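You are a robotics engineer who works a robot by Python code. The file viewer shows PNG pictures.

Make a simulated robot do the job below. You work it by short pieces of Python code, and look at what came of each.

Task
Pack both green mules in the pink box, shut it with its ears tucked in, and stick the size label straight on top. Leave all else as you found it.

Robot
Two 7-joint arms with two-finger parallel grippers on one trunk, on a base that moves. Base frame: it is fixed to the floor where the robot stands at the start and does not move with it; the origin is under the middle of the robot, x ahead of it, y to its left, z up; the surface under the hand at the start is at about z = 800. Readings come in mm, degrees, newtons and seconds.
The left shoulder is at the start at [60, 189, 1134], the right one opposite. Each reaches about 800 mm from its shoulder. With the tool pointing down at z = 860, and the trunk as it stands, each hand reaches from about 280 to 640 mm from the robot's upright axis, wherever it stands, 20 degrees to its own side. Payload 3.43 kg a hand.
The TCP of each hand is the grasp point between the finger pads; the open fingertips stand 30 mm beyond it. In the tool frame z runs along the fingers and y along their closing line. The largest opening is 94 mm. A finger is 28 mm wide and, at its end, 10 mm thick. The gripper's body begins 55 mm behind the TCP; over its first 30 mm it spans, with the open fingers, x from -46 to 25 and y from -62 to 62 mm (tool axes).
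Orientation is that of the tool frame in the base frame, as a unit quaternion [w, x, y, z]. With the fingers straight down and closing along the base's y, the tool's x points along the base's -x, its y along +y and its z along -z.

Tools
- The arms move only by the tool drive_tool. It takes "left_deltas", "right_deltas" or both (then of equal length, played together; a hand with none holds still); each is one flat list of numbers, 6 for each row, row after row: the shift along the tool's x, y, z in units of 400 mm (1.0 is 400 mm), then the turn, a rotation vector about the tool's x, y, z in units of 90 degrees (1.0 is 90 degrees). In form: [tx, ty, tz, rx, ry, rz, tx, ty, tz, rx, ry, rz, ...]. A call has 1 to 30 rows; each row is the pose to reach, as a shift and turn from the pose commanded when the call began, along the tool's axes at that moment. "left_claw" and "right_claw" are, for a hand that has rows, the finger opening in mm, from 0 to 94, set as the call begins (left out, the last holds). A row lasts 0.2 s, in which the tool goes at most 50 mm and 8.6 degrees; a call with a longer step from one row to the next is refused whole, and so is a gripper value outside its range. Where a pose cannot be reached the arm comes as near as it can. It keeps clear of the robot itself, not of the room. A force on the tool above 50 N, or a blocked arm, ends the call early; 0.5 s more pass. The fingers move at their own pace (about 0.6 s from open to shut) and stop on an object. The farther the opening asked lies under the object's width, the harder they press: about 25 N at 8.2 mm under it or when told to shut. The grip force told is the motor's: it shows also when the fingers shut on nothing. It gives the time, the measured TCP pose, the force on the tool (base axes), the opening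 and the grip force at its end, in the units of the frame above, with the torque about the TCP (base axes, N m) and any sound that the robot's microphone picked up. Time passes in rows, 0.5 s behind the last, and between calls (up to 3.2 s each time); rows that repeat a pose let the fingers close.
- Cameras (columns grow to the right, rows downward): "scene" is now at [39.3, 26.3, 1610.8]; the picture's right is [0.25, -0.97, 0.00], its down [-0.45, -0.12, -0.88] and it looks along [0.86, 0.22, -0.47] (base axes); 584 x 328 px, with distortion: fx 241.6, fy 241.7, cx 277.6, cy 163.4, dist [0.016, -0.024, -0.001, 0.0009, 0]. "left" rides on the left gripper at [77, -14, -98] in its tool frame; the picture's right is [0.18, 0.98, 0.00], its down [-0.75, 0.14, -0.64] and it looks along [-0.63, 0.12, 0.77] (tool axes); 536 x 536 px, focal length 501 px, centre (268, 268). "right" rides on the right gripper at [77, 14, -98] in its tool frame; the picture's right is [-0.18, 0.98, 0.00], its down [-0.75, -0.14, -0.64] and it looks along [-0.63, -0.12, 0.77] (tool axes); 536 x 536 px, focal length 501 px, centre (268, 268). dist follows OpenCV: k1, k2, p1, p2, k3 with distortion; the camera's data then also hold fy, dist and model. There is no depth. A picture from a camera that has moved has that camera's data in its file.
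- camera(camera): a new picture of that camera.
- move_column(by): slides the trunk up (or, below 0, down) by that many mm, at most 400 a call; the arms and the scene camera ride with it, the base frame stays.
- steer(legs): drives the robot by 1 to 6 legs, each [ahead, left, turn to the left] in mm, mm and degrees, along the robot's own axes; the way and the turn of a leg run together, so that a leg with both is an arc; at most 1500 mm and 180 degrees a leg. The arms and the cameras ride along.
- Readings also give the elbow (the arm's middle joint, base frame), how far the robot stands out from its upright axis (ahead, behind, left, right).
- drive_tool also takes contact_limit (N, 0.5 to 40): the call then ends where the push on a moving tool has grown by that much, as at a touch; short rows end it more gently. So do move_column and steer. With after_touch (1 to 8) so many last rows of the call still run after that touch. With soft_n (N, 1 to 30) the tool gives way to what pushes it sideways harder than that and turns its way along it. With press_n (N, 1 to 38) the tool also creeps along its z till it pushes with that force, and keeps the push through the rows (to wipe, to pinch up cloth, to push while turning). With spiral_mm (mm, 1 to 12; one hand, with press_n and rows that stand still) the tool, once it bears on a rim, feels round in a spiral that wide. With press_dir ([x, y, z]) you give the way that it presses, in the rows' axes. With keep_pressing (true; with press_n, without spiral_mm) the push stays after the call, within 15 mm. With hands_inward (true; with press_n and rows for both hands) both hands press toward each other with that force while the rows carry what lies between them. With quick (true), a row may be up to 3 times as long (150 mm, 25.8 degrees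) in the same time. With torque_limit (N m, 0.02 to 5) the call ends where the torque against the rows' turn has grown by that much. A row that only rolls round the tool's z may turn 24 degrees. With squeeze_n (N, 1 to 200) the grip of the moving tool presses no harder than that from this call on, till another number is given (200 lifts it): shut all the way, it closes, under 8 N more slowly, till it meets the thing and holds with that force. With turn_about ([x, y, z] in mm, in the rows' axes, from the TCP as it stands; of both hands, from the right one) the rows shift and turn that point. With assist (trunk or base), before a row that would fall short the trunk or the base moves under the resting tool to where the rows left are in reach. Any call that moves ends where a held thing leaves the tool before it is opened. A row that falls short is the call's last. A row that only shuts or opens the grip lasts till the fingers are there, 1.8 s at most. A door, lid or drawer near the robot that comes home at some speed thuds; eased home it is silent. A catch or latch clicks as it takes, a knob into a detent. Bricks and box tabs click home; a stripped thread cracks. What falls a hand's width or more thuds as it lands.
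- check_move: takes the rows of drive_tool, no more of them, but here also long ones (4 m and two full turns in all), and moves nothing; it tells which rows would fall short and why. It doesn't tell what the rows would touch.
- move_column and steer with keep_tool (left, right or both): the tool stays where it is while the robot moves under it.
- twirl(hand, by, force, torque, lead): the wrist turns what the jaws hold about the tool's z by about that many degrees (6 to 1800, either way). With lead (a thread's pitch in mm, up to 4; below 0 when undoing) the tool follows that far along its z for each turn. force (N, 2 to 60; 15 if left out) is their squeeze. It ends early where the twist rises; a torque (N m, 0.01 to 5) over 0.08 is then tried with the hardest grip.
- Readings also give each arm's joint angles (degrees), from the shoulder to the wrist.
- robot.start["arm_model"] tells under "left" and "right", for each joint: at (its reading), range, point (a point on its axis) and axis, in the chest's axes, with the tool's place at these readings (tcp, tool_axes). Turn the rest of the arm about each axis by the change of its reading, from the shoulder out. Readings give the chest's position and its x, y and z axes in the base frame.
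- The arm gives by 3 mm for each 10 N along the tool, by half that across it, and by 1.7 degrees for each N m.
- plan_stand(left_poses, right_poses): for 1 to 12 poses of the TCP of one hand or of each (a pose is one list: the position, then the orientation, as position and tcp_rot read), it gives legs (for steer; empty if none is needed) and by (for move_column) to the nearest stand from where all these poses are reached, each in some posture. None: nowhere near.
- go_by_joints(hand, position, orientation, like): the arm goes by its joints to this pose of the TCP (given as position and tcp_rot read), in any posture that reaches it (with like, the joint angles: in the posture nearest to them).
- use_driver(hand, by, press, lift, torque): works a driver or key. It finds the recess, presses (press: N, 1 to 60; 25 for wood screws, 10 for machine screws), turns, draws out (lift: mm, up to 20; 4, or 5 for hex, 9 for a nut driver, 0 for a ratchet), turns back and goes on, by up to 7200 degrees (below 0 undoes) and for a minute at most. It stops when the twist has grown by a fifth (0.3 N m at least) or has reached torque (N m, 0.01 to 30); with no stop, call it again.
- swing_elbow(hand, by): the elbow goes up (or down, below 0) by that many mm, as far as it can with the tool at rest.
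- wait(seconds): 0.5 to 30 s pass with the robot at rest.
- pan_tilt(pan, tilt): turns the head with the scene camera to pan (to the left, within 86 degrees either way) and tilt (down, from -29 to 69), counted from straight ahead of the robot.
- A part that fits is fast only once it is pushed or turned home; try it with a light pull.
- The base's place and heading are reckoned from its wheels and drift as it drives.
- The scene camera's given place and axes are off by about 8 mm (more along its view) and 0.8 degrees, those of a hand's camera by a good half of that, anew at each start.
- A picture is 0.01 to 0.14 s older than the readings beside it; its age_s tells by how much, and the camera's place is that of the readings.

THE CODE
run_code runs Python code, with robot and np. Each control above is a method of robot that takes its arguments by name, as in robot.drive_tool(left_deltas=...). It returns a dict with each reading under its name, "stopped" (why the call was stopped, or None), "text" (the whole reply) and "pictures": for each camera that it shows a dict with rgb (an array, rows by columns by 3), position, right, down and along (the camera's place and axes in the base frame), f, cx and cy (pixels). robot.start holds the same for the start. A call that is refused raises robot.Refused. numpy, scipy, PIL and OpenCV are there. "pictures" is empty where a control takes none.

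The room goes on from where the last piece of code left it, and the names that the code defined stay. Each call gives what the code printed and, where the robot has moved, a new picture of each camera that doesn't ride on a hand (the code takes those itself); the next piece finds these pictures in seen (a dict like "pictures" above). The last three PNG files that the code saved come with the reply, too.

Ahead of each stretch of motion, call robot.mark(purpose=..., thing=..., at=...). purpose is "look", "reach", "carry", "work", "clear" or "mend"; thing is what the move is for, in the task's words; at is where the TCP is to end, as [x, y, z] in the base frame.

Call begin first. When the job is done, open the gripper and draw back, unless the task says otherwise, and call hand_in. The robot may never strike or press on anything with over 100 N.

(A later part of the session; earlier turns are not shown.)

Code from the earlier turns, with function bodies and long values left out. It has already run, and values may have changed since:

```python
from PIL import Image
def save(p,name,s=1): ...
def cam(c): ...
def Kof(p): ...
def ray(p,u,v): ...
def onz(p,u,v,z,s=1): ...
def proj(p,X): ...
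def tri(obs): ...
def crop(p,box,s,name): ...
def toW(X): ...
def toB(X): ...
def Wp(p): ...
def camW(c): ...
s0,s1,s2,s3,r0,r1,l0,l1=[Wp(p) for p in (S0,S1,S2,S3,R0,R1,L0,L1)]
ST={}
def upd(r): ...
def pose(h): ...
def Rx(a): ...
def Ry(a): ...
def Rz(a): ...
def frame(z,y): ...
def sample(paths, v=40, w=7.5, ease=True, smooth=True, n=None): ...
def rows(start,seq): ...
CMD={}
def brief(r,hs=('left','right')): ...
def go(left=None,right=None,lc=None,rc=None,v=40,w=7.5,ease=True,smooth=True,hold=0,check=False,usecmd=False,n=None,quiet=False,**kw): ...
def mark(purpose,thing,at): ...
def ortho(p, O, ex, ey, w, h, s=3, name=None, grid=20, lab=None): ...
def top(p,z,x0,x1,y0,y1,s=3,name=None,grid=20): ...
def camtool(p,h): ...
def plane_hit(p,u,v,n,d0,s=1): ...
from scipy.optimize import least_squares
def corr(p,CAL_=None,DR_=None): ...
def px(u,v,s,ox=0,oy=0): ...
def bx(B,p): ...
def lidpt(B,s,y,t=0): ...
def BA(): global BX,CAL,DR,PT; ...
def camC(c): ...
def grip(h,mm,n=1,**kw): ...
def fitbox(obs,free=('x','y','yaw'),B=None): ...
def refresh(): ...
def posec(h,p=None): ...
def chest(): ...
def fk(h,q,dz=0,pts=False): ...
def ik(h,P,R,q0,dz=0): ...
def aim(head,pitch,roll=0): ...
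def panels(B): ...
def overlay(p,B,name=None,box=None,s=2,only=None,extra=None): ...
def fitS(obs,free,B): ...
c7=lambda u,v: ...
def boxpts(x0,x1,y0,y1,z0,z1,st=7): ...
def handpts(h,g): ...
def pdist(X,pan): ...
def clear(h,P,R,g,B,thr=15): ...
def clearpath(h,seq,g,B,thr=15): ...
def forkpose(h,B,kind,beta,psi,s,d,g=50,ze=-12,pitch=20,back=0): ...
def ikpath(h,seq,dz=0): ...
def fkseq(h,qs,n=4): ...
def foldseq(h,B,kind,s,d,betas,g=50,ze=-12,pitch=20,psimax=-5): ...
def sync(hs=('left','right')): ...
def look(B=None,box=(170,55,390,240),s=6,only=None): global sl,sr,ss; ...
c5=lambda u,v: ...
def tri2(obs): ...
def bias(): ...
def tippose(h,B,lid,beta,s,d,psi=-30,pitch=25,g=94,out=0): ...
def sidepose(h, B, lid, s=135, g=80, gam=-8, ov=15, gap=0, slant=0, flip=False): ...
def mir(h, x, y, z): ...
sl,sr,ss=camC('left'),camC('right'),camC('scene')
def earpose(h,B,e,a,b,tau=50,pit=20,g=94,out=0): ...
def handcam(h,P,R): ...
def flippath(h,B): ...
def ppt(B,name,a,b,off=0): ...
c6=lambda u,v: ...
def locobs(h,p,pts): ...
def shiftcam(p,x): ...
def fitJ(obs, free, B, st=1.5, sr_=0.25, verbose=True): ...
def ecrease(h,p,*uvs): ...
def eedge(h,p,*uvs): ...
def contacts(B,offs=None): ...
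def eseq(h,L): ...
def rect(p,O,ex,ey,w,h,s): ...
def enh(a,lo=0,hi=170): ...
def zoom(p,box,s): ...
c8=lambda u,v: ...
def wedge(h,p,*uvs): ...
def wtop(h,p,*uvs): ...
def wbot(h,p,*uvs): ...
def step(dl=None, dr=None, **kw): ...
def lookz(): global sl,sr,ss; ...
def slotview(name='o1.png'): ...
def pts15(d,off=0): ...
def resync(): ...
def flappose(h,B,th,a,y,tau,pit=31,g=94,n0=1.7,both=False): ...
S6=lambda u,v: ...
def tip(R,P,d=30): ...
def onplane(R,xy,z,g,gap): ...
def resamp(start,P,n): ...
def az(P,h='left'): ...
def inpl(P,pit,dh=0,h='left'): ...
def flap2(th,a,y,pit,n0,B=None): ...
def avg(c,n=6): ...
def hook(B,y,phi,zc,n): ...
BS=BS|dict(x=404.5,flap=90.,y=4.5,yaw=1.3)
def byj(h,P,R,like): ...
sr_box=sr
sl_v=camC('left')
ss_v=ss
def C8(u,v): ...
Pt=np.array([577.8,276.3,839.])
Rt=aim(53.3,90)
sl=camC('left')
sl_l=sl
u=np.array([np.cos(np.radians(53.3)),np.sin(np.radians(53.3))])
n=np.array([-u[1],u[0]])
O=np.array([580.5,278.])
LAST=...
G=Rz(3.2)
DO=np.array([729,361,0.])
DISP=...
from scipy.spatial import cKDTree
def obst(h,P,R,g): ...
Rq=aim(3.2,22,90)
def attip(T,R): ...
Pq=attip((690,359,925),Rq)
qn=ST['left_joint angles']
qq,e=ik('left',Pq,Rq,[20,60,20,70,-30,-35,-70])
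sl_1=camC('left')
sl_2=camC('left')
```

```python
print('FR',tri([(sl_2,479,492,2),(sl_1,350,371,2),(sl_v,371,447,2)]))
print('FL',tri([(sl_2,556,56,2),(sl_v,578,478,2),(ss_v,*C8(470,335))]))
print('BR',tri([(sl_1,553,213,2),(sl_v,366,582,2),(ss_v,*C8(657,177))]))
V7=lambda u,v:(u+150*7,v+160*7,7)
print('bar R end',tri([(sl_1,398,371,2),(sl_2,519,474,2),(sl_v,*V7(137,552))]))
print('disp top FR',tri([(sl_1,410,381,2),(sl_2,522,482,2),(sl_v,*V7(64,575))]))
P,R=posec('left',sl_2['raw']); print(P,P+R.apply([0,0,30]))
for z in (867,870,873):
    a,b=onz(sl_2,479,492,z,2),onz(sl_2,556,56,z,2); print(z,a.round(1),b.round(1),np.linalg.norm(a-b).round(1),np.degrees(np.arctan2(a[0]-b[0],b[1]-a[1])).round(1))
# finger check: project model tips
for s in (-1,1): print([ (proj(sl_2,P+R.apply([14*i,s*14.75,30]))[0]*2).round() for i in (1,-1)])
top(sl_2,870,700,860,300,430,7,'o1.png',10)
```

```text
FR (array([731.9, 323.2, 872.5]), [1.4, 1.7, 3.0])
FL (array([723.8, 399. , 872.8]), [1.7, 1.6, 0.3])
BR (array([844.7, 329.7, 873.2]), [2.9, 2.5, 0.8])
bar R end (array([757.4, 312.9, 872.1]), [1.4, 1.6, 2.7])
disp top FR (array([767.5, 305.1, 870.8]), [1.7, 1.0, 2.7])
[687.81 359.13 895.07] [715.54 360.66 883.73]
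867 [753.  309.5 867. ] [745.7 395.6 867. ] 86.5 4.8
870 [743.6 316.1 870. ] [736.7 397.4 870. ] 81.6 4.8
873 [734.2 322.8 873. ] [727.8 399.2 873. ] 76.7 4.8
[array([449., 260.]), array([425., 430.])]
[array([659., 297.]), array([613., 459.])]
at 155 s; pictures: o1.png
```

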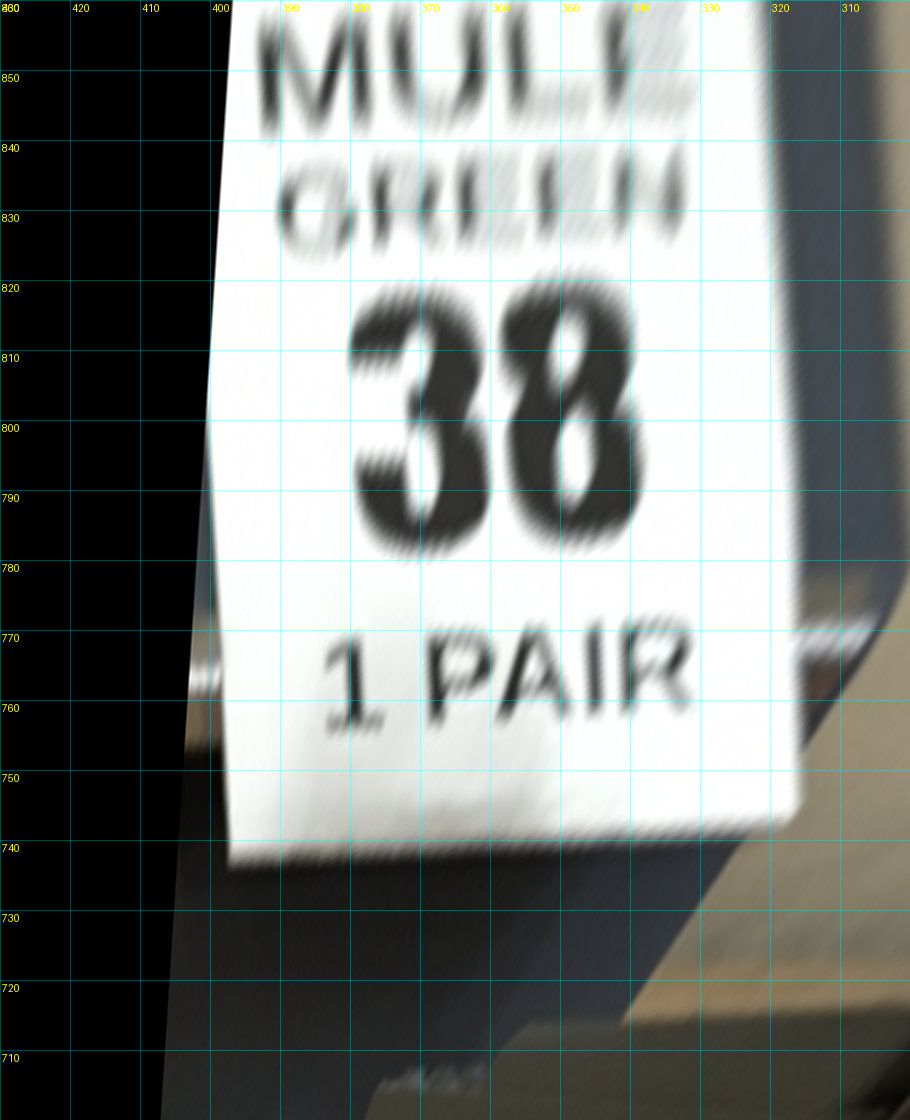

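```python
Rk=aim(3.4,12,90); bL=np.array([2.2,0.6,-0.2])
Tk=np.array([748,362.2,873.3])
LP=[(attip(Tk+[-16,-1,3.5],aim(3.4,15,90))-bL,aim(3.4,15,90)),(attip(Tk,Rk)-bL,Rk)]
S=go(left=LP,usecmd=True,v=8,w=3,check=True)
for p,R in S['left'][1::2]: print(obst('left',p,R,30))
r=go(left=LP,usecmd=True,v=8,w=3,contact_limit=5)
sl_3=camC('left'); save(sl_3,'left.png',2); P,R=posec('left',sl_3['raw']); print(P+R.apply([0,0,30]))
```

```text
6 rows; every row is in reach
{'f+/disp': 35.0, 'f-/disp': 34.1, 'body/last': 20.9}
{'f+/disp': 23.8, 'f-/last': 38.1, 'f-/disp': 19.0, 'body/last': 13.4, 'wrist/last': 34.1}
{'f+/disp': 19.3, 'f-/last': 39.3, 'f-/disp': 9.8, 'body/last': 10.5, 'wrist/last': 28.8}
t 156.8 stopped: None
left p [716.7 360.8 879.4] z [ 0.98  0.06 -0.21] y [0.21 0.01 0.98] F [-0.1 -0.7  0.2] T [0.03 0.03 0.03] open 29.5 grip 0.0 q [19.1, 74.9, 19.6, 53.4, -21.1, -47.5, -78.7]
  >> left joints allow a turn about the tool's z of: [90.0, -250.0]
[747.92 363.12 874.46]
at 157 s; pictures: scene, left.png
```

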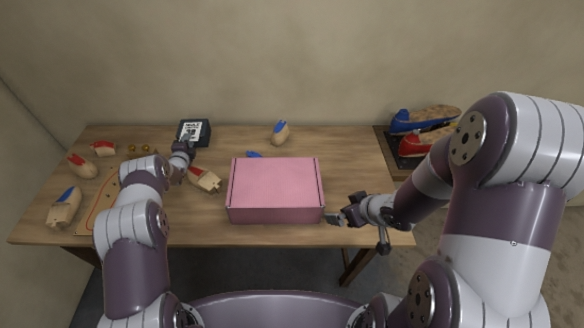

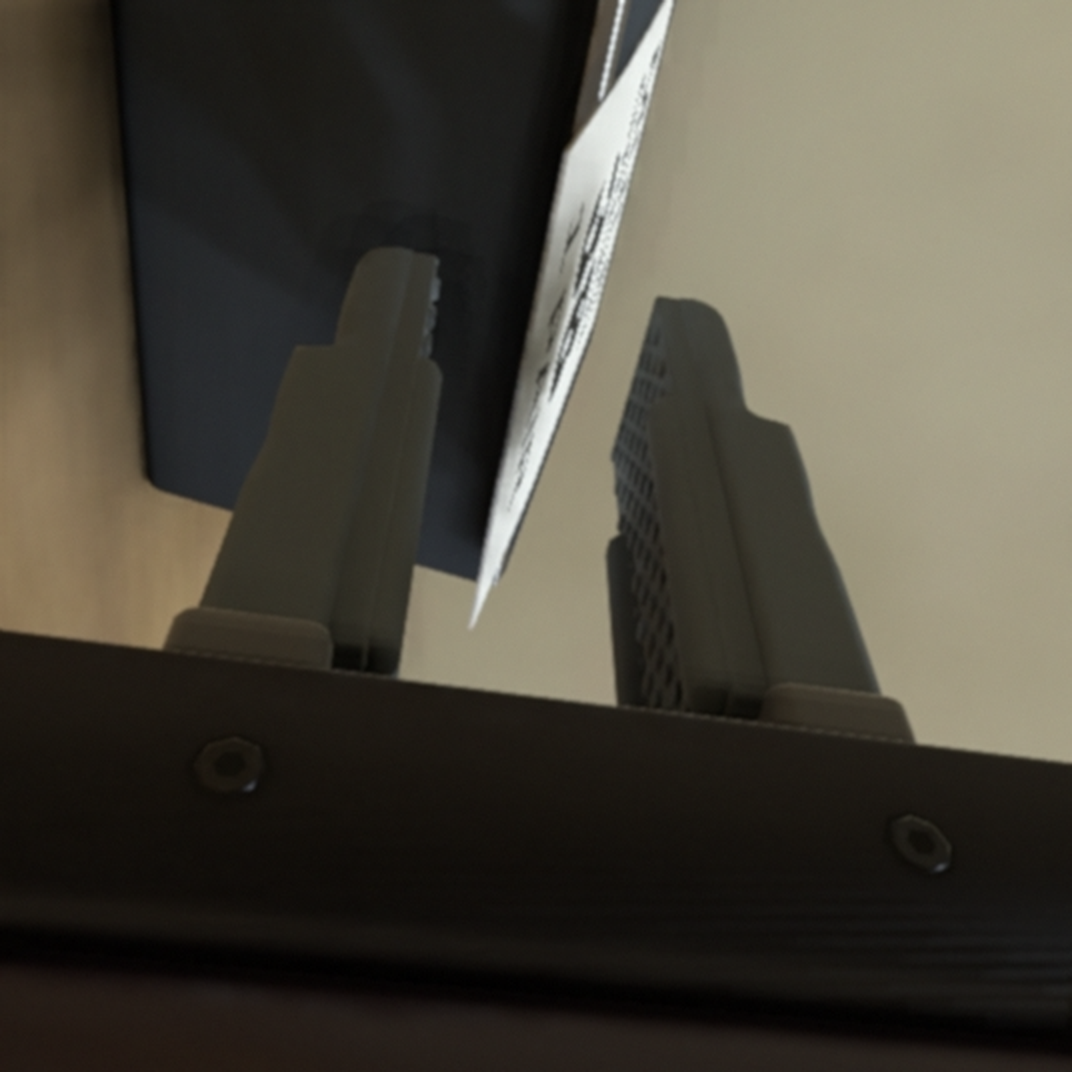

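```python
def edgefit(p,a,b,w=76.5,hd=3.4):
    def res(x):
        c=x[:3]; d=Rz(x[3]).apply([0,w/2,0]); return np.r_[proj(p,c+d)[0]-px(*a,2),proj(p,c-d)[0]-px(*b,2),(x[3]-hd)*.5,(x[1]-361.5)*.3]
    s=least_squares(res,[730,361,873,hd]); return s.x.round(1),s.fun.round(1)
x,f=edgefit(sl_3,(566,150),(470,630)); print(x,f,'in tool',R.inv().apply(x[:3]-P).round(1))
if R.inv().apply(x[:3]-P)[2]<18:
    mark('work','size label',P)
    r=grip('left',0,2)
    sl_4=camC('left'); save(sl_4,'left.png',2)
```

```text
[731.4 360.8 874.4   4.2] [ 0.2  0.  -0.3 -0.1  0.4 -0.2] in tool [-1.3 -3.5 13.8]
t 157.8 stopped: None
left p [716.5 361.2 884.5] z [ 0.98  0.05 -0.19] y [0.19 0.01 0.98] F [-1.4  0.4  9. ] T [ 0.08 -0.35 -0.1 ] open 0.2 grip 24.4 q [19.2, 75.1, 19.5, 53.1, -21.1, -48.3, -78.7]
  >> left joints allow a turn about the tool's z of: [90.0, -250.0]
at 158 s; pictures: scene, left.png
```

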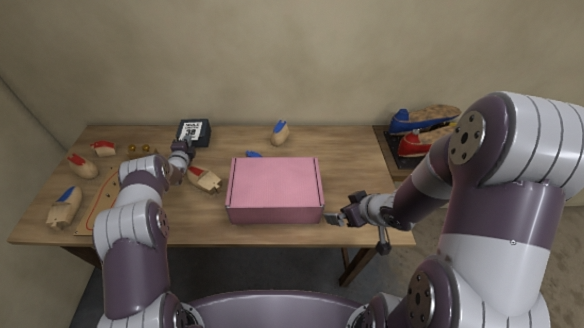

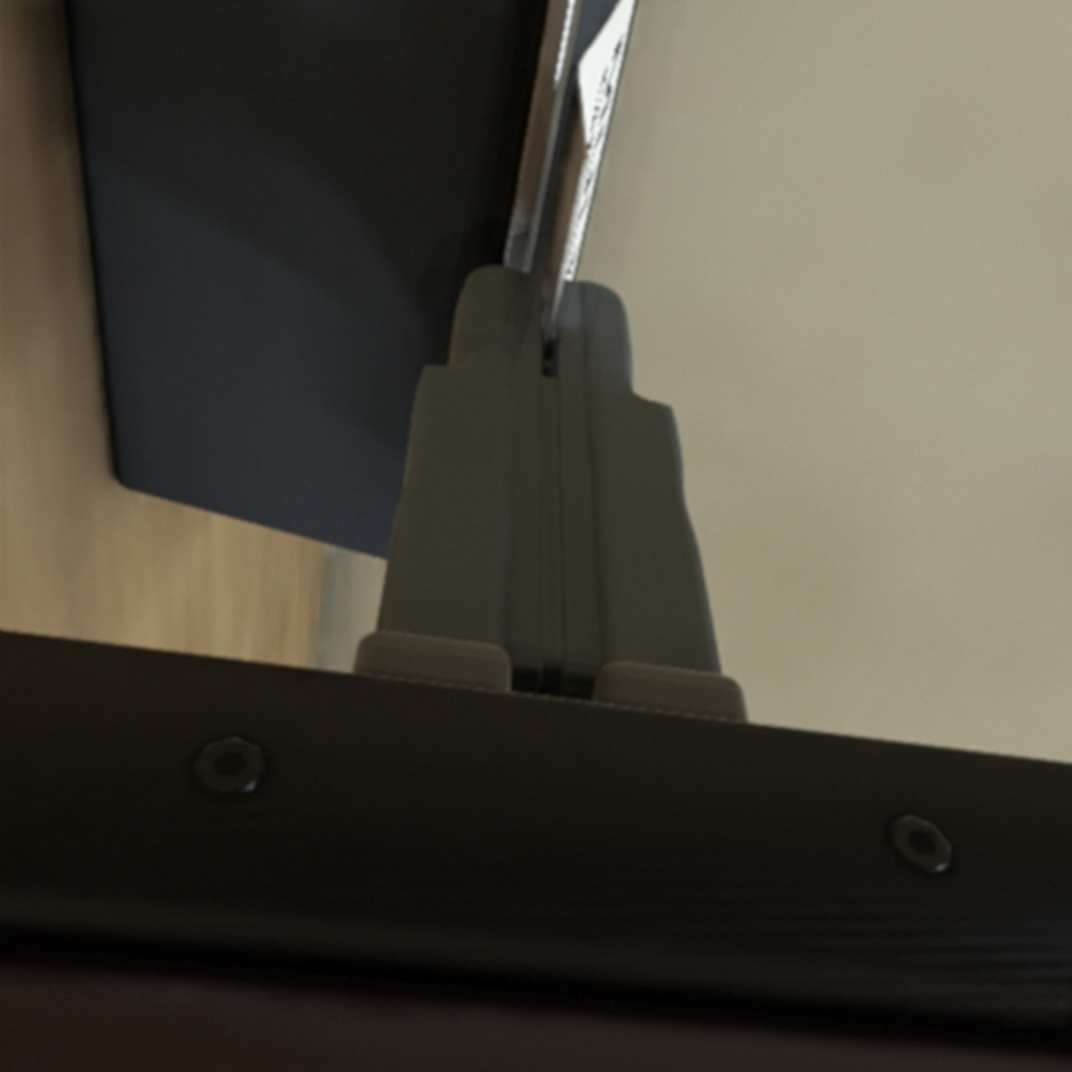

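```python
P,R=posec('left',sl_4['raw']); print(P,P-CMD['left'][0])
o,d=ray(sl_4,*px(578,62,2)); xl=-1.3+38.25
ot,dt=R.inv().apply(o-P),R.inv().apply(d); X=ot+dt*(xl-ot[0])/dt[0]; print('bend point in tool',X.round(1),'W',(P+R.apply(X)).round(1))
Image.fromarray(zoom(sl_4,(230,0,350,200),7)).save('c2.png')
ss=camC('scene'); crop(ss,(165,110,225,170),16,'c1.png')
```

```text
[718.39 361.16 884.98] [1.89 1.3  5.24]
bend point in tool [37.  -1.2 49.9] W [765.1 400.7 874.3]
at 158 s; pictures: c2.png, c1.png
```

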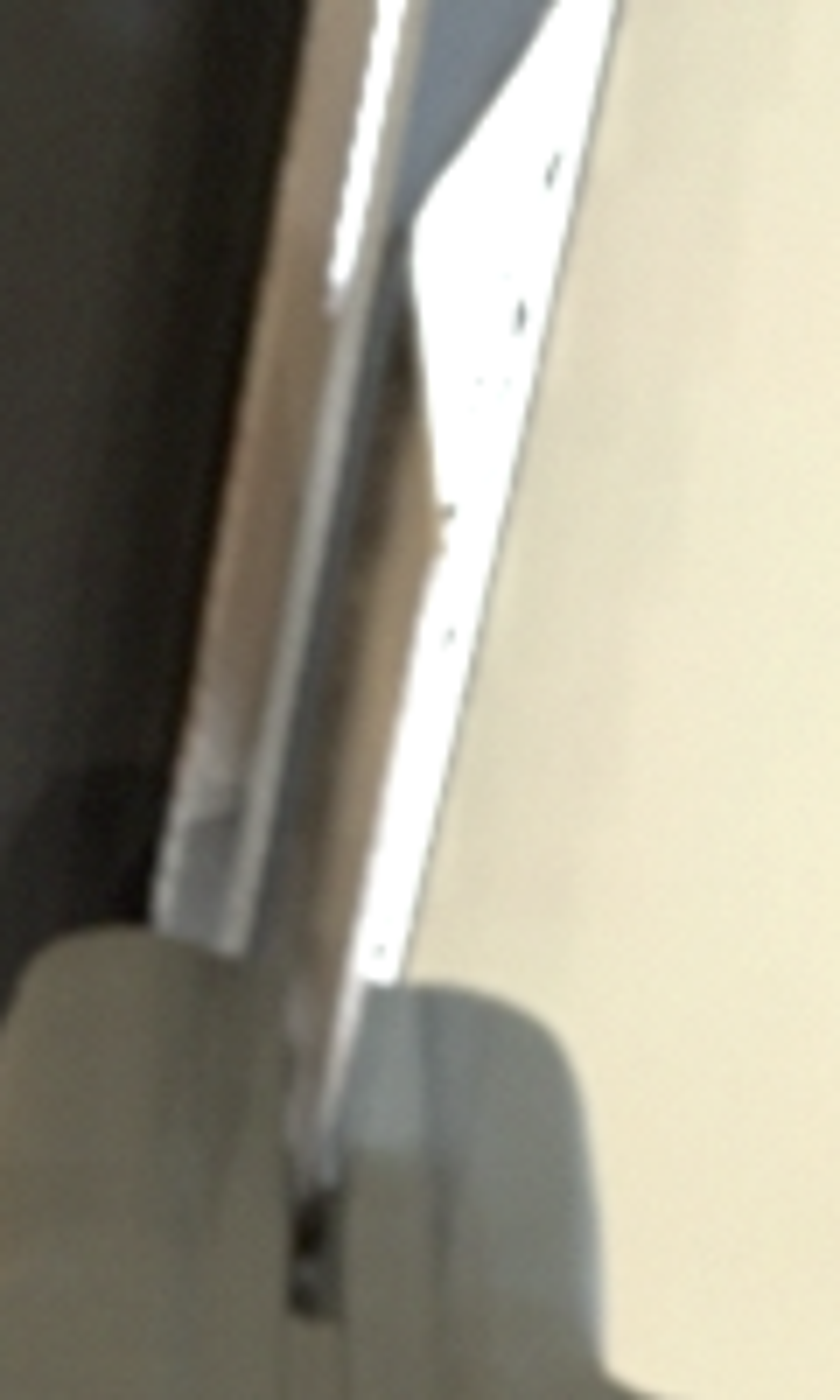

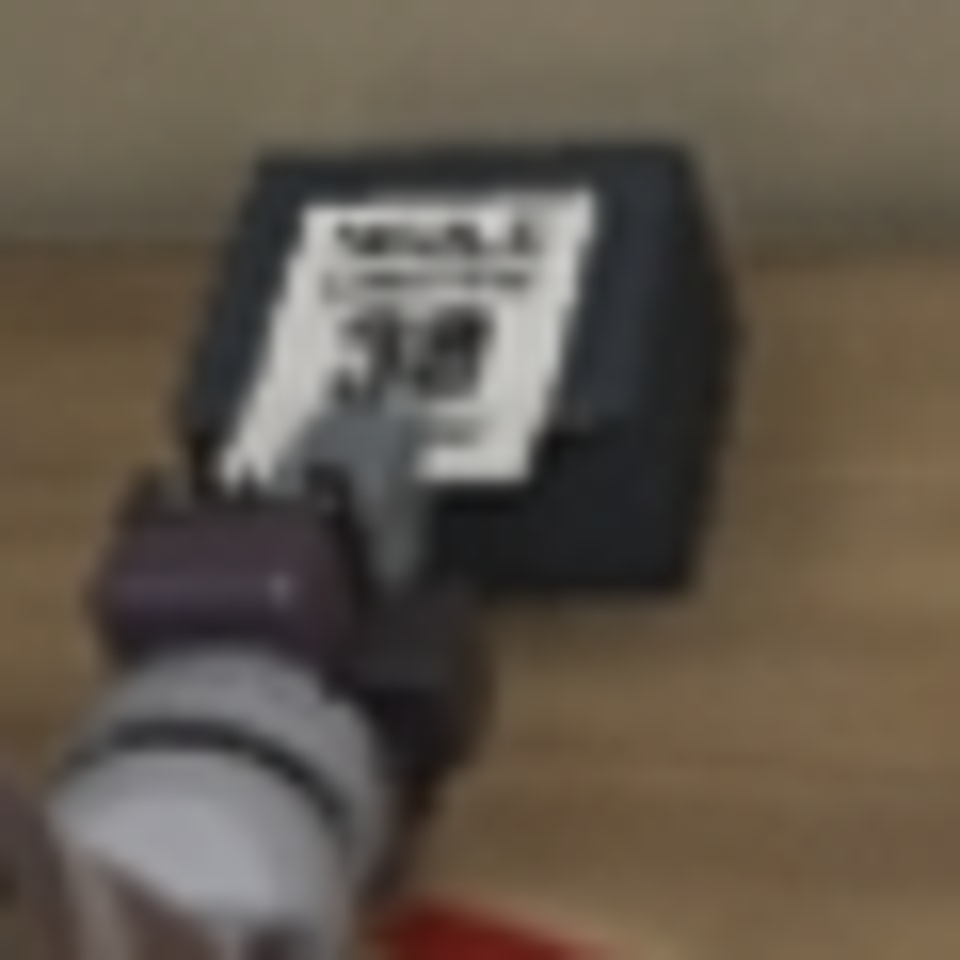

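```python
H1=np.array([0,0,51.])
def atH(x,z,pit):
    R=aim(3.4,pit,90); return np.array([x,364.0+(x-767)*.06,z])-R.apply(H1)-bL,R
print(atH(768.5,869,12)[0],CMD['left'][0])
LP=[atH(769,876,14),atH(770.5,885,18),atH(773.5,894,22),atH(776,903,25)]
mark('work','size label',atH(780,935,28)[0])
r=go(left=LP,usecmd=True,v=5,w=3,contact_limit=22)
sl=camC('left'); save(sl,'left.png',2); ss=camC('scene'); crop(ss,(165,105,225,165),14,'c1.png')
```

```text
[716.5  360.53 879.8 ] [716.51 359.86 879.74]
t 160.4 stopped: None
left p [729.1 360.6 925.8] z [ 0.91  0.06 -0.42] y [0.42 0.02 0.91] F [-0.1  0.7  0.3] T [-0.    0.02 -0.02] open 0.2 grip 24.9 q [18.2, 65.4, 15.4, 59.4, -29.1, -27.8, -70.1]
  >> left joints allow a turn about the tool's z of: [150.0, -240.0]
at 160 s; pictures: scene, left.png, c1.png
```

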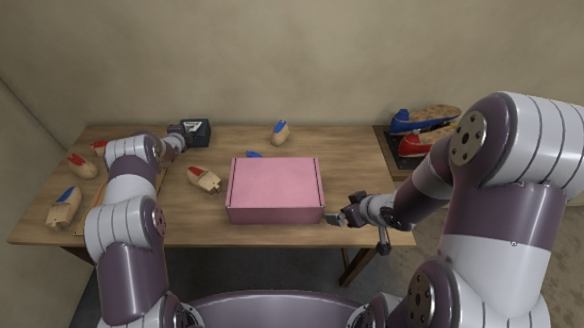

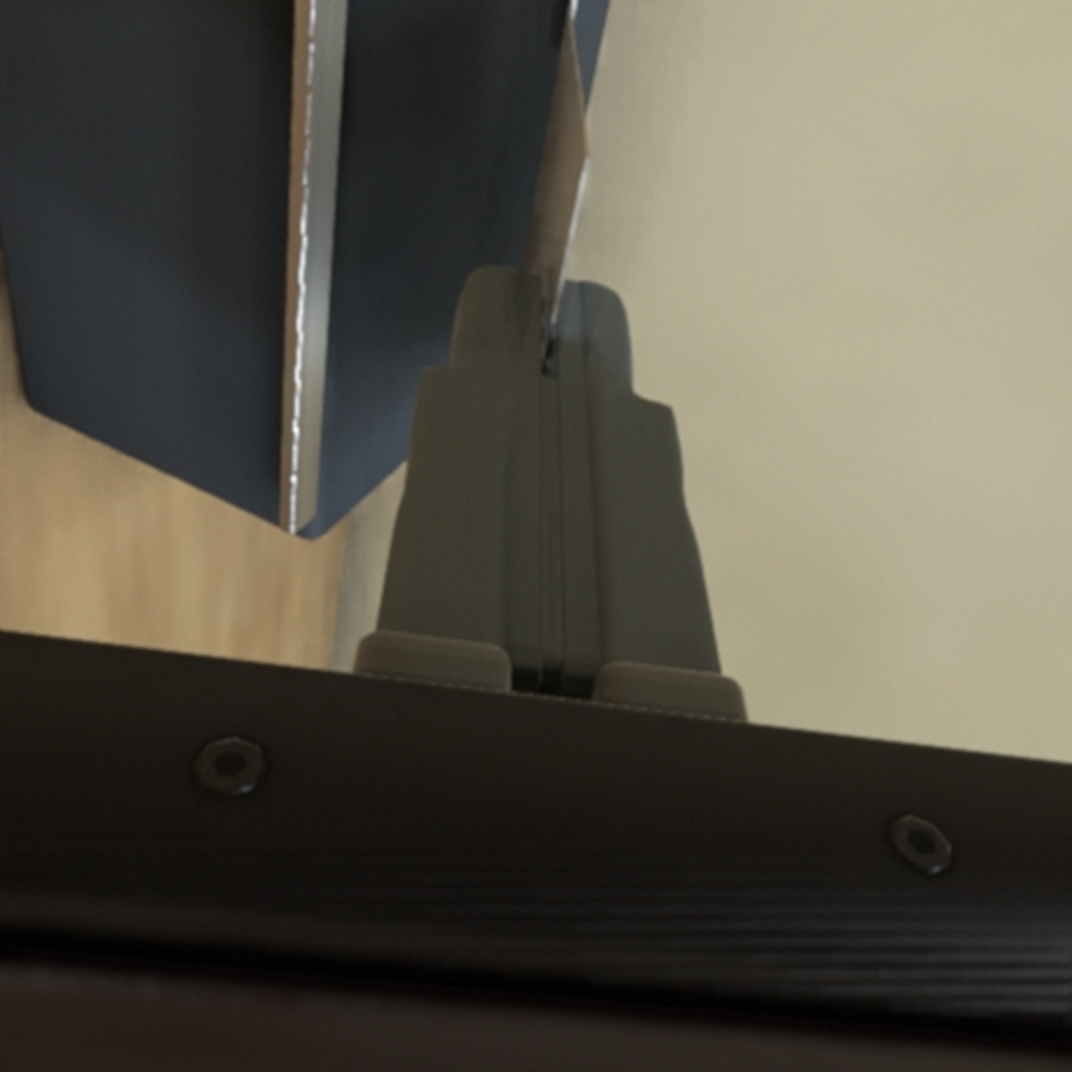

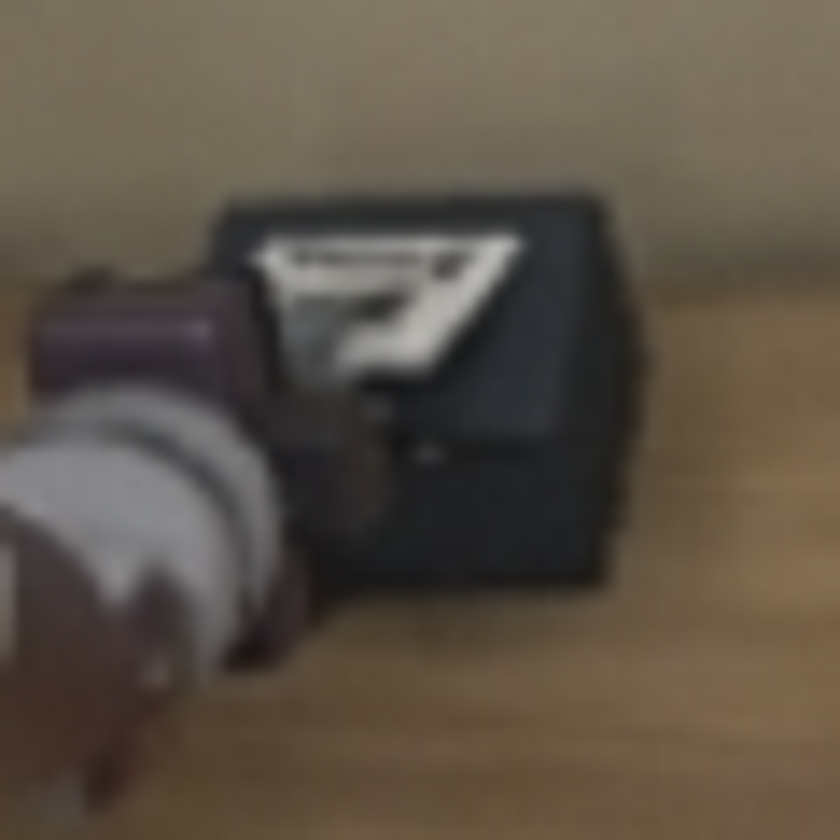

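```python
def hh(A,gA,Bp,gB):
    a={k:A[1].apply(v)+A[0] for k,v in handpts('left',gA).items()}; b={k:Bp[1].apply(v)+Bp[0] for k,v in handpts('right',gB).items()}
    m=min((float(cKDTree(v).query(w)[0].min()),k,l) for k,v in a.items() for l,w in b.items()); return round(m[0]),m[1],m[2]
obs=[(('outr',195,117,1.5),sr_box,px(427,626,2)),(('outr',195,0,1.5),sr_box,px(412,343,2)),(('outr',0,117,1.5),sr_box,px(652,362,2)),((('lid',0,-100,1.5),('lid',0,100,1.5)),sr_box,px(900,617,2)),((('lid',201.8,-100,1.5),('lid',201.8,100,1.5)),sr_box,px(870,364,2)),
 (('outl',195,117,1.5),ss_v,px(*C8(896,462))),(('outl',0,117,1.5),ss_v,px(*C8(843,852)))]
B2,cams,offs2=fitJ(obs,dict(x=5,y=5,yaw=2),BS)
BS=B2; lidz=BS['tz']+117.6
def lay(bxx,h,pit,dy=0,dyaw=0):   # hinge 1 of the label at box x, height h over the lid
    R=aim(BS['yaw']+dyaw,pit,90); return bx(BS,[bxx,dy,117.6+h])-R.apply([-1.3,0,52]),R
def press(bxx,h,hd=42,pit=56,dy=0):
    R=aim(hd,pit); return bx(BS,[bxx,dy,117.6+h])-R.apply([14,0,30]),R
for hd in (35,42,50): print(hd,[hh(lay(79.5,0,30),g,press(x,0,hd),0) for x,g in ((140,0),(140,14),(120,14))])
Ppre,Rpre=lay(90,62,30); Pw,Rw=press(135,40,dy=-72)
P0,R0=CMD['left']; Pr0,Rr0=CMD['right']
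LP=[(P0+[-8,0,40],R0),(np.array([660,300,1005.]),aim(3,27,90)),(np.array([520,110,1018.]),aim(2,29,90)),(Ppre,Rpre)]
RP=[(Pr0+[8,3,4],Rr0),(np.array([410,-170,990.]),aim(32,57)),(np.array([490,-110,996.]),aim(39,56)),(Pw,Rw)]
S=go(left=LP,right=RP,usecmd=True,v=32,w=6,check=True)
print(Ppre,Pw)
for h in S: print(h,clearpath(h,S[h],0,BS,25),[q for q,e in ikpath(h,S[h])][1::4])
print(min(hh(a,0,b,0) for a,b in zip(S['left'],S['right'])))
S=go(left=LP+[lay(79.5,0,30)],right=RP+[press(140,0)],usecmd=True,v=32,w=6,check=True)
print(clear('left',*lay(79.5,0,30),0,BS,20))
```

```text
{'x': 406.6, 'y': 6.5, 'yaw': 1.0}
res [ 1.6 -0.2 -0.8 -0.1 -0.3 -1.6  1.   1.2  0.1  0.4 -0.  -0.3]
{'right': array([-0.2, -0.1, -0.5, -0.2,  0.1,  0.1]), 'scene': array([ 0.1, -0.1, -0.1, -0. ,  0. ,  0. ])}
35 [(7, 'body', 'cam'), (7, 'body', 'cam'), (2, 'body', 'cam')]
42 [(23, 'body', 'cam'), (23, 'body', 'cam'), (10, 'body', 'cam')]
50 [(32, 'body', 'body'), (25, 'f+', 'body'), (14, 'body', 'body')]
17 rows; every row is in reach
[ 451.51    8.57 1006.05] [538.99 -66.59 990.75]
left {} [array([ 19.,  58.,  16.,  65., -32., -27., -68.]), array([ 11.,  34.,  27.,  91., -13., -34., -83.]), array([ -4.,  20.,  33., 108.,   9., -43., -93.]), array([-26.,  15.,  35., 116.,  33., -49., -99.])]
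right {} [array([ 15.,   5.,  30., 134., -60., -25.,  19.]), array([  8.,  14.,  19., 129., -69., -22.,  32.]), array([  2.,  22.,  11., 124., -78., -21.,  43.]), array([ -3.,  31.,   4., 116., -91., -20.,  59.])]
(48, 'body', 'body')
20 rows; every row is in reach
{'f+/lid': 11.0, 'f-/lid': 3.2}
at 160 s; pictures: scene
```

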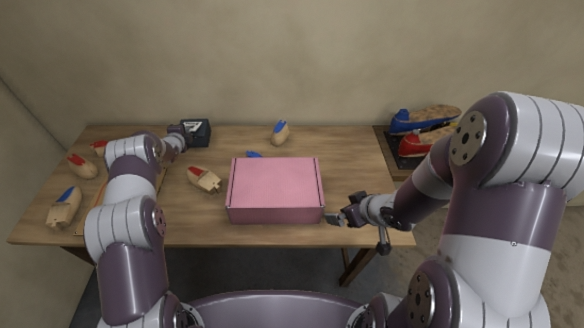

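```python
mark('carry','size label',Ppre)
r=go(left=[(P0+[3,0,28],R0)],usecmd=True,v=6,contact_limit=8)
if not r['stopped']:
    Pw,Rw=press(135,40,hd=47,dy=-72)
    LP=[(P0+[-10,-4,55],R0),(np.array([660,300,1008.]),aim(3,27,90)),(np.array([520,110,1018.]),aim(2,29,90)),(Ppre,Rpre)]
    RP=[(Pr0+[8,3,4],Rr0),(np.array([410,-170,990.]),aim(33,57)),(np.array([490,-110,996.]),aim(42,56)),(Pw,Rw)]
    r=go(left=LP,right=RP,rc=0,usecmd=True,v=30,w=6)
look(box=(215,120,335,235),s=10)
```

```text
t 162.1 stopped: None
left p [730.3 360.7 950.7] z [ 0.91  0.06 -0.42] y [0.42 0.02 0.91] F [ 0.6  0.2 -0.5] T [-0.02 -0.02  0.01] open 0.2 grip 25.3 q [18.2, 62.0, 14.9, 61.5, -30.8, -26.2, -68.1]
  >> left joints allow a turn about the tool's z of: [160.0, -240.0]
t 166.1 stopped: None
left p [ 451.7    8.2 1004.4] z [ 0.87  0.02 -0.5 ] y [0.5  0.01 0.87] F [ 0.1 -0.8  0.7] T [-0.02 -0.03  0.02] open 0.2 grip 25.0 q [-41.3, 15.7, 36.2, 115.2, 48.9, -51.1, -101.2]
right p [539.8 -68.8 986.3] z [ 0.38  0.4  -0.83] y [-0.73  0.68 -0.  ] F [ 0.2 -1.5  0.8] T [-0.01  0.01 -0.01] open 0.0 grip 19.4 q [-5.4, 39.3, -0.7, 108.2, -106.5, -22.6, 71.1]
  >> left joints allow a turn about the tool's z of: [70.0, -290.0]
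  >> right joints allow a turn about the tool's z of: [100.0, -280.0]
at 166 s; pictures: scene, left.png, right.png, c1.png
```

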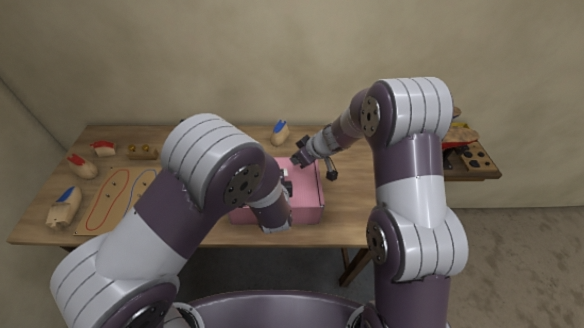

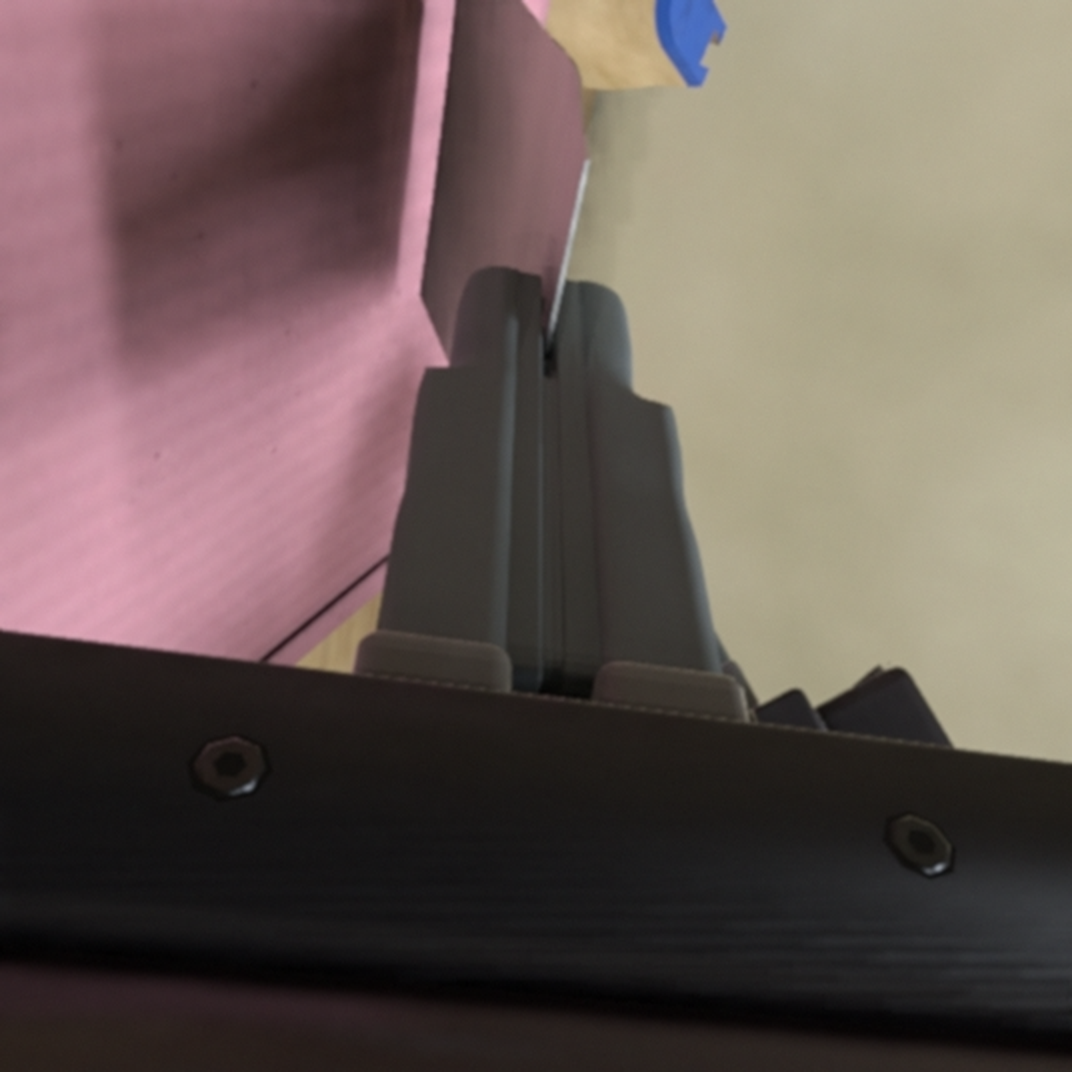

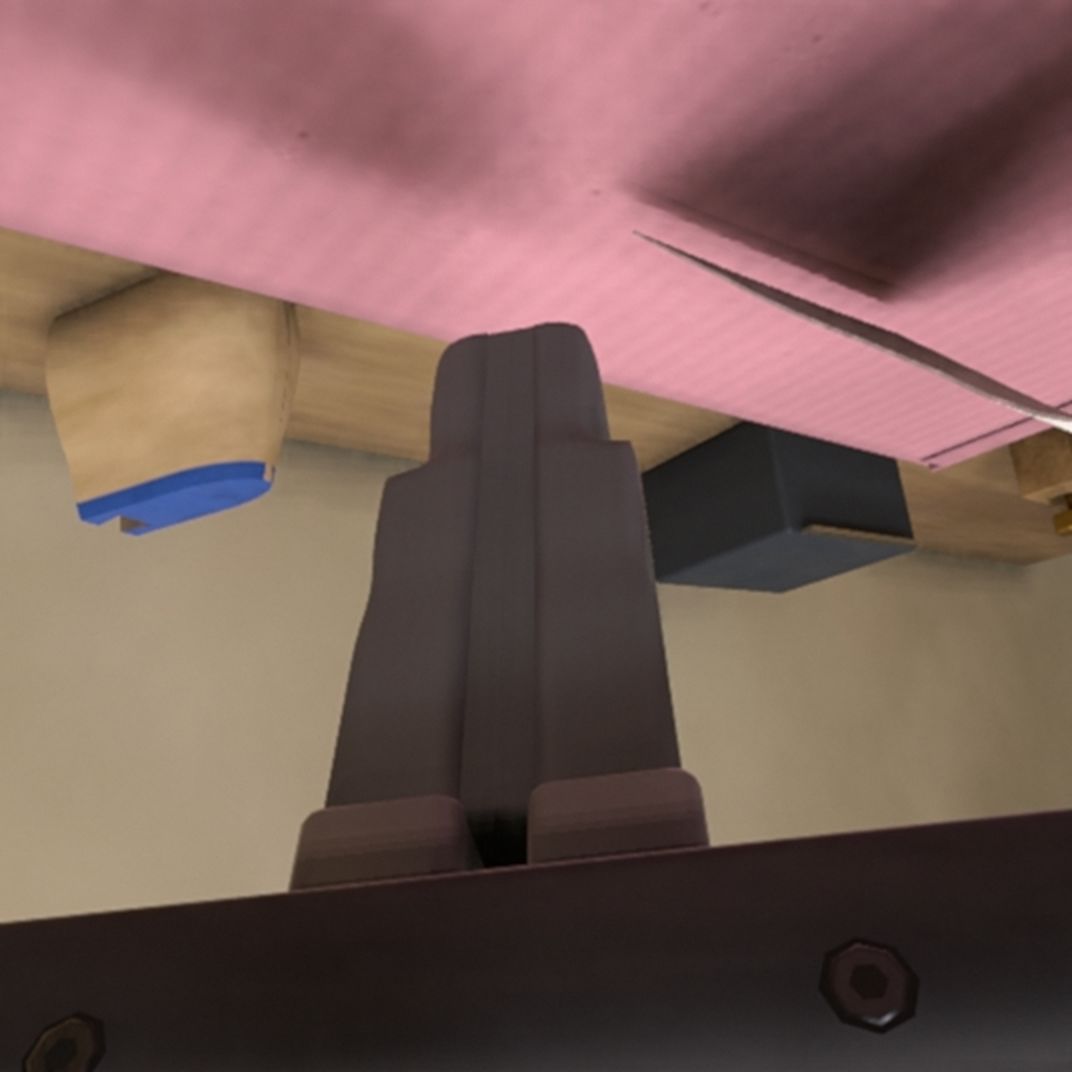

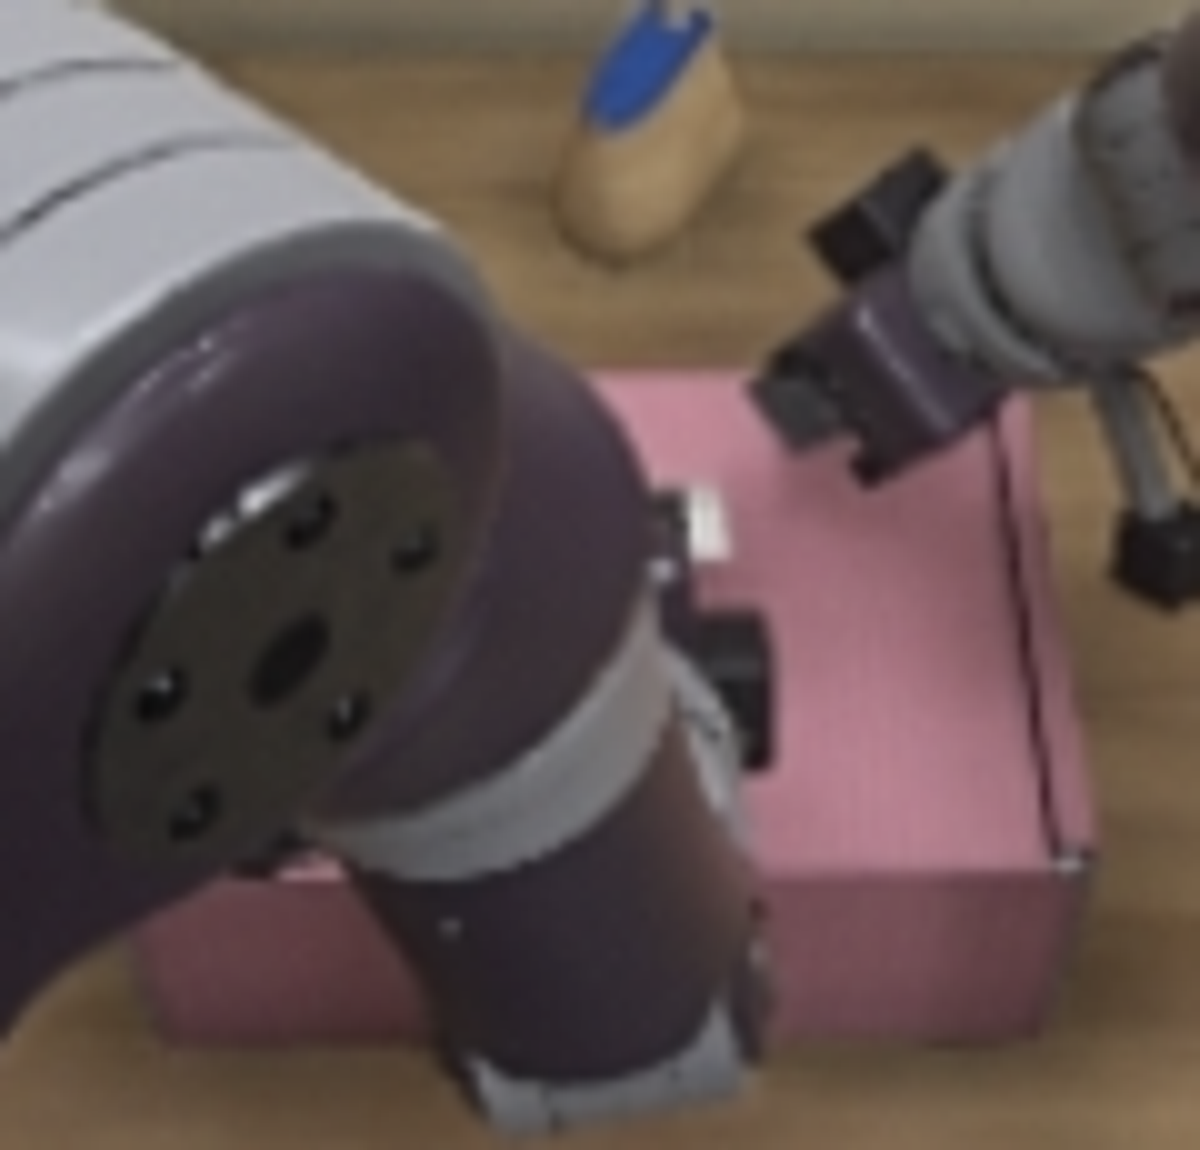

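```python
sl_5,sr_5,ss_5=sl,sr,ss
P,R=posec('left',sl['raw']); print('P',P,P-CMD['left'][0])
X,_=tri([(sl,420,293,2),(sr,634,232,2)]); print('far right corner',X,_,'tool',R.inv().apply(X-P).round(1))
def ontool(p,u,v,xl):
    o,d=ray(p,*px(u,v,2)); ot,dt=R.inv().apply(o-P),R.inv().apply(d); X=ot+dt*(xl-ot[0])/dt[0]; return X.round(1),(P+R.apply(X)).round(1)
for q in ((590,160),(582,90),(572,62),(548,35),(521,0)): print('left edge',q,ontool(sl,*q,37))
for q in ((420,293),(447,362)): print('right edge',q,ontool(sl,*q,-39.5))
for q in ((634,232),(750,280),(850,318),(950,360),(1030,397),(1070,412)): print('right edge R',q,ontool(sr,*q,-39.5))
# far edge line: horizontal at the corner's height
for dz in(-1.5,0,1.5):
    a,b=onz(sl,420,293,X[2]+dz,2),onz(sl,456,0,X[2]+dz,2); print(a.round(1),b.round(1),'yaw',np.degrees(np.arctan2(a[0]-b[0],b[1]-a[1])).round(1))
a,b=onz(sl,262,660,lidz,2),onz(sl,388,557,lidz,2); print('lid right gap',a,b,np.degrees(np.arctan2(b[1]-a[1],b[0]-a[0])))
a,b=onz(sr,0,226,lidz,2),onz(sr,935,469,lidz,2); print('lid back edge',a,b,np.degrees(np.arctan2(a[0]-b[0],b[1]-a[1])))
Image.fromarray(zoom(sl,(190,0,330,200),6)).save('c2.png'); Image.fromarray(zoom(sr,(300,80,536,240),6)).save('c3.png')
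```

```text
P [ 454.11    8.21 1004.46] [ 2.6  -0.35 -1.6 ]
far right corner [550.3 -27.8 924.5] [0.1, 0.1] tool [-38.  -21.5 122.6]
left edge (590, 160) (array([37. , -1. , 11.1]), array([462.4,  45.4, 998. ]))
left edge (582, 90) (array([37. , -1.1, 36.7]), array([484.6,  45.9, 985.2]))
left edge (572, 62) (array([37. , -2.1, 49.1]), array([494.8,  46.1, 978.1]))
left edge (548, 35) (array([37. , -5.3, 61.2]), array([503.6,  46.3, 969.2]))
left edge (521, 0) (array([37. , -9.6, 79.9]), array([517.7,  46.5, 956.1]))
right edge (420, 293) (array([-39.5, -21.6, 125.5]), array([552.8, -29.2, 922.9]))
right edge (447, 362) (array([-39.5, -12.9,  95.3]), array([530.9, -29.7, 945.6]))
right edge R (634, 232) (array([-39.5, -20.9, 120.8]), array([549. , -29.3, 925.9]))
right edge R (750, 280) (array([-39.5, -13.8,  93.5]), array([528.9, -29.7, 945.8]))
right edge R (850, 318) (array([-39.5,  -9.4,  75.1]), array([515.3, -30. , 958.8]))
right edge R (950, 360) (array([-39.5,  -5.3,  60. ]), array([504.2, -30.2, 969.9]))
right edge R (1030, 397) (array([-39.5,  -2.2,  49.6]), array([496.8, -30.4, 977.7]))
right edge R (1070, 412) (array([-39.5,  -1.1,  45. ]), array([493.3, -30.5, 980.9]))
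[552.6 -29.2 923. ] [551.4  35.6 923. ] yaw 1.1
[550.2 -27.8 924.5] [549.   36.2 924.5] yaw 1.1
[547.8 -26.4 926. ] [546.6  36.7 926. ] yaw 1.1
lid right gap [ 506.56 -123.88  918.05] [ 562.51 -123.02  918.05] 0.8790186893143931
lid back edge [ 606.07 -109.5   918.05] [602.41 155.1  918.05] 0.7942786037112356
at 166 s; pictures: c2.png, c3.png
```

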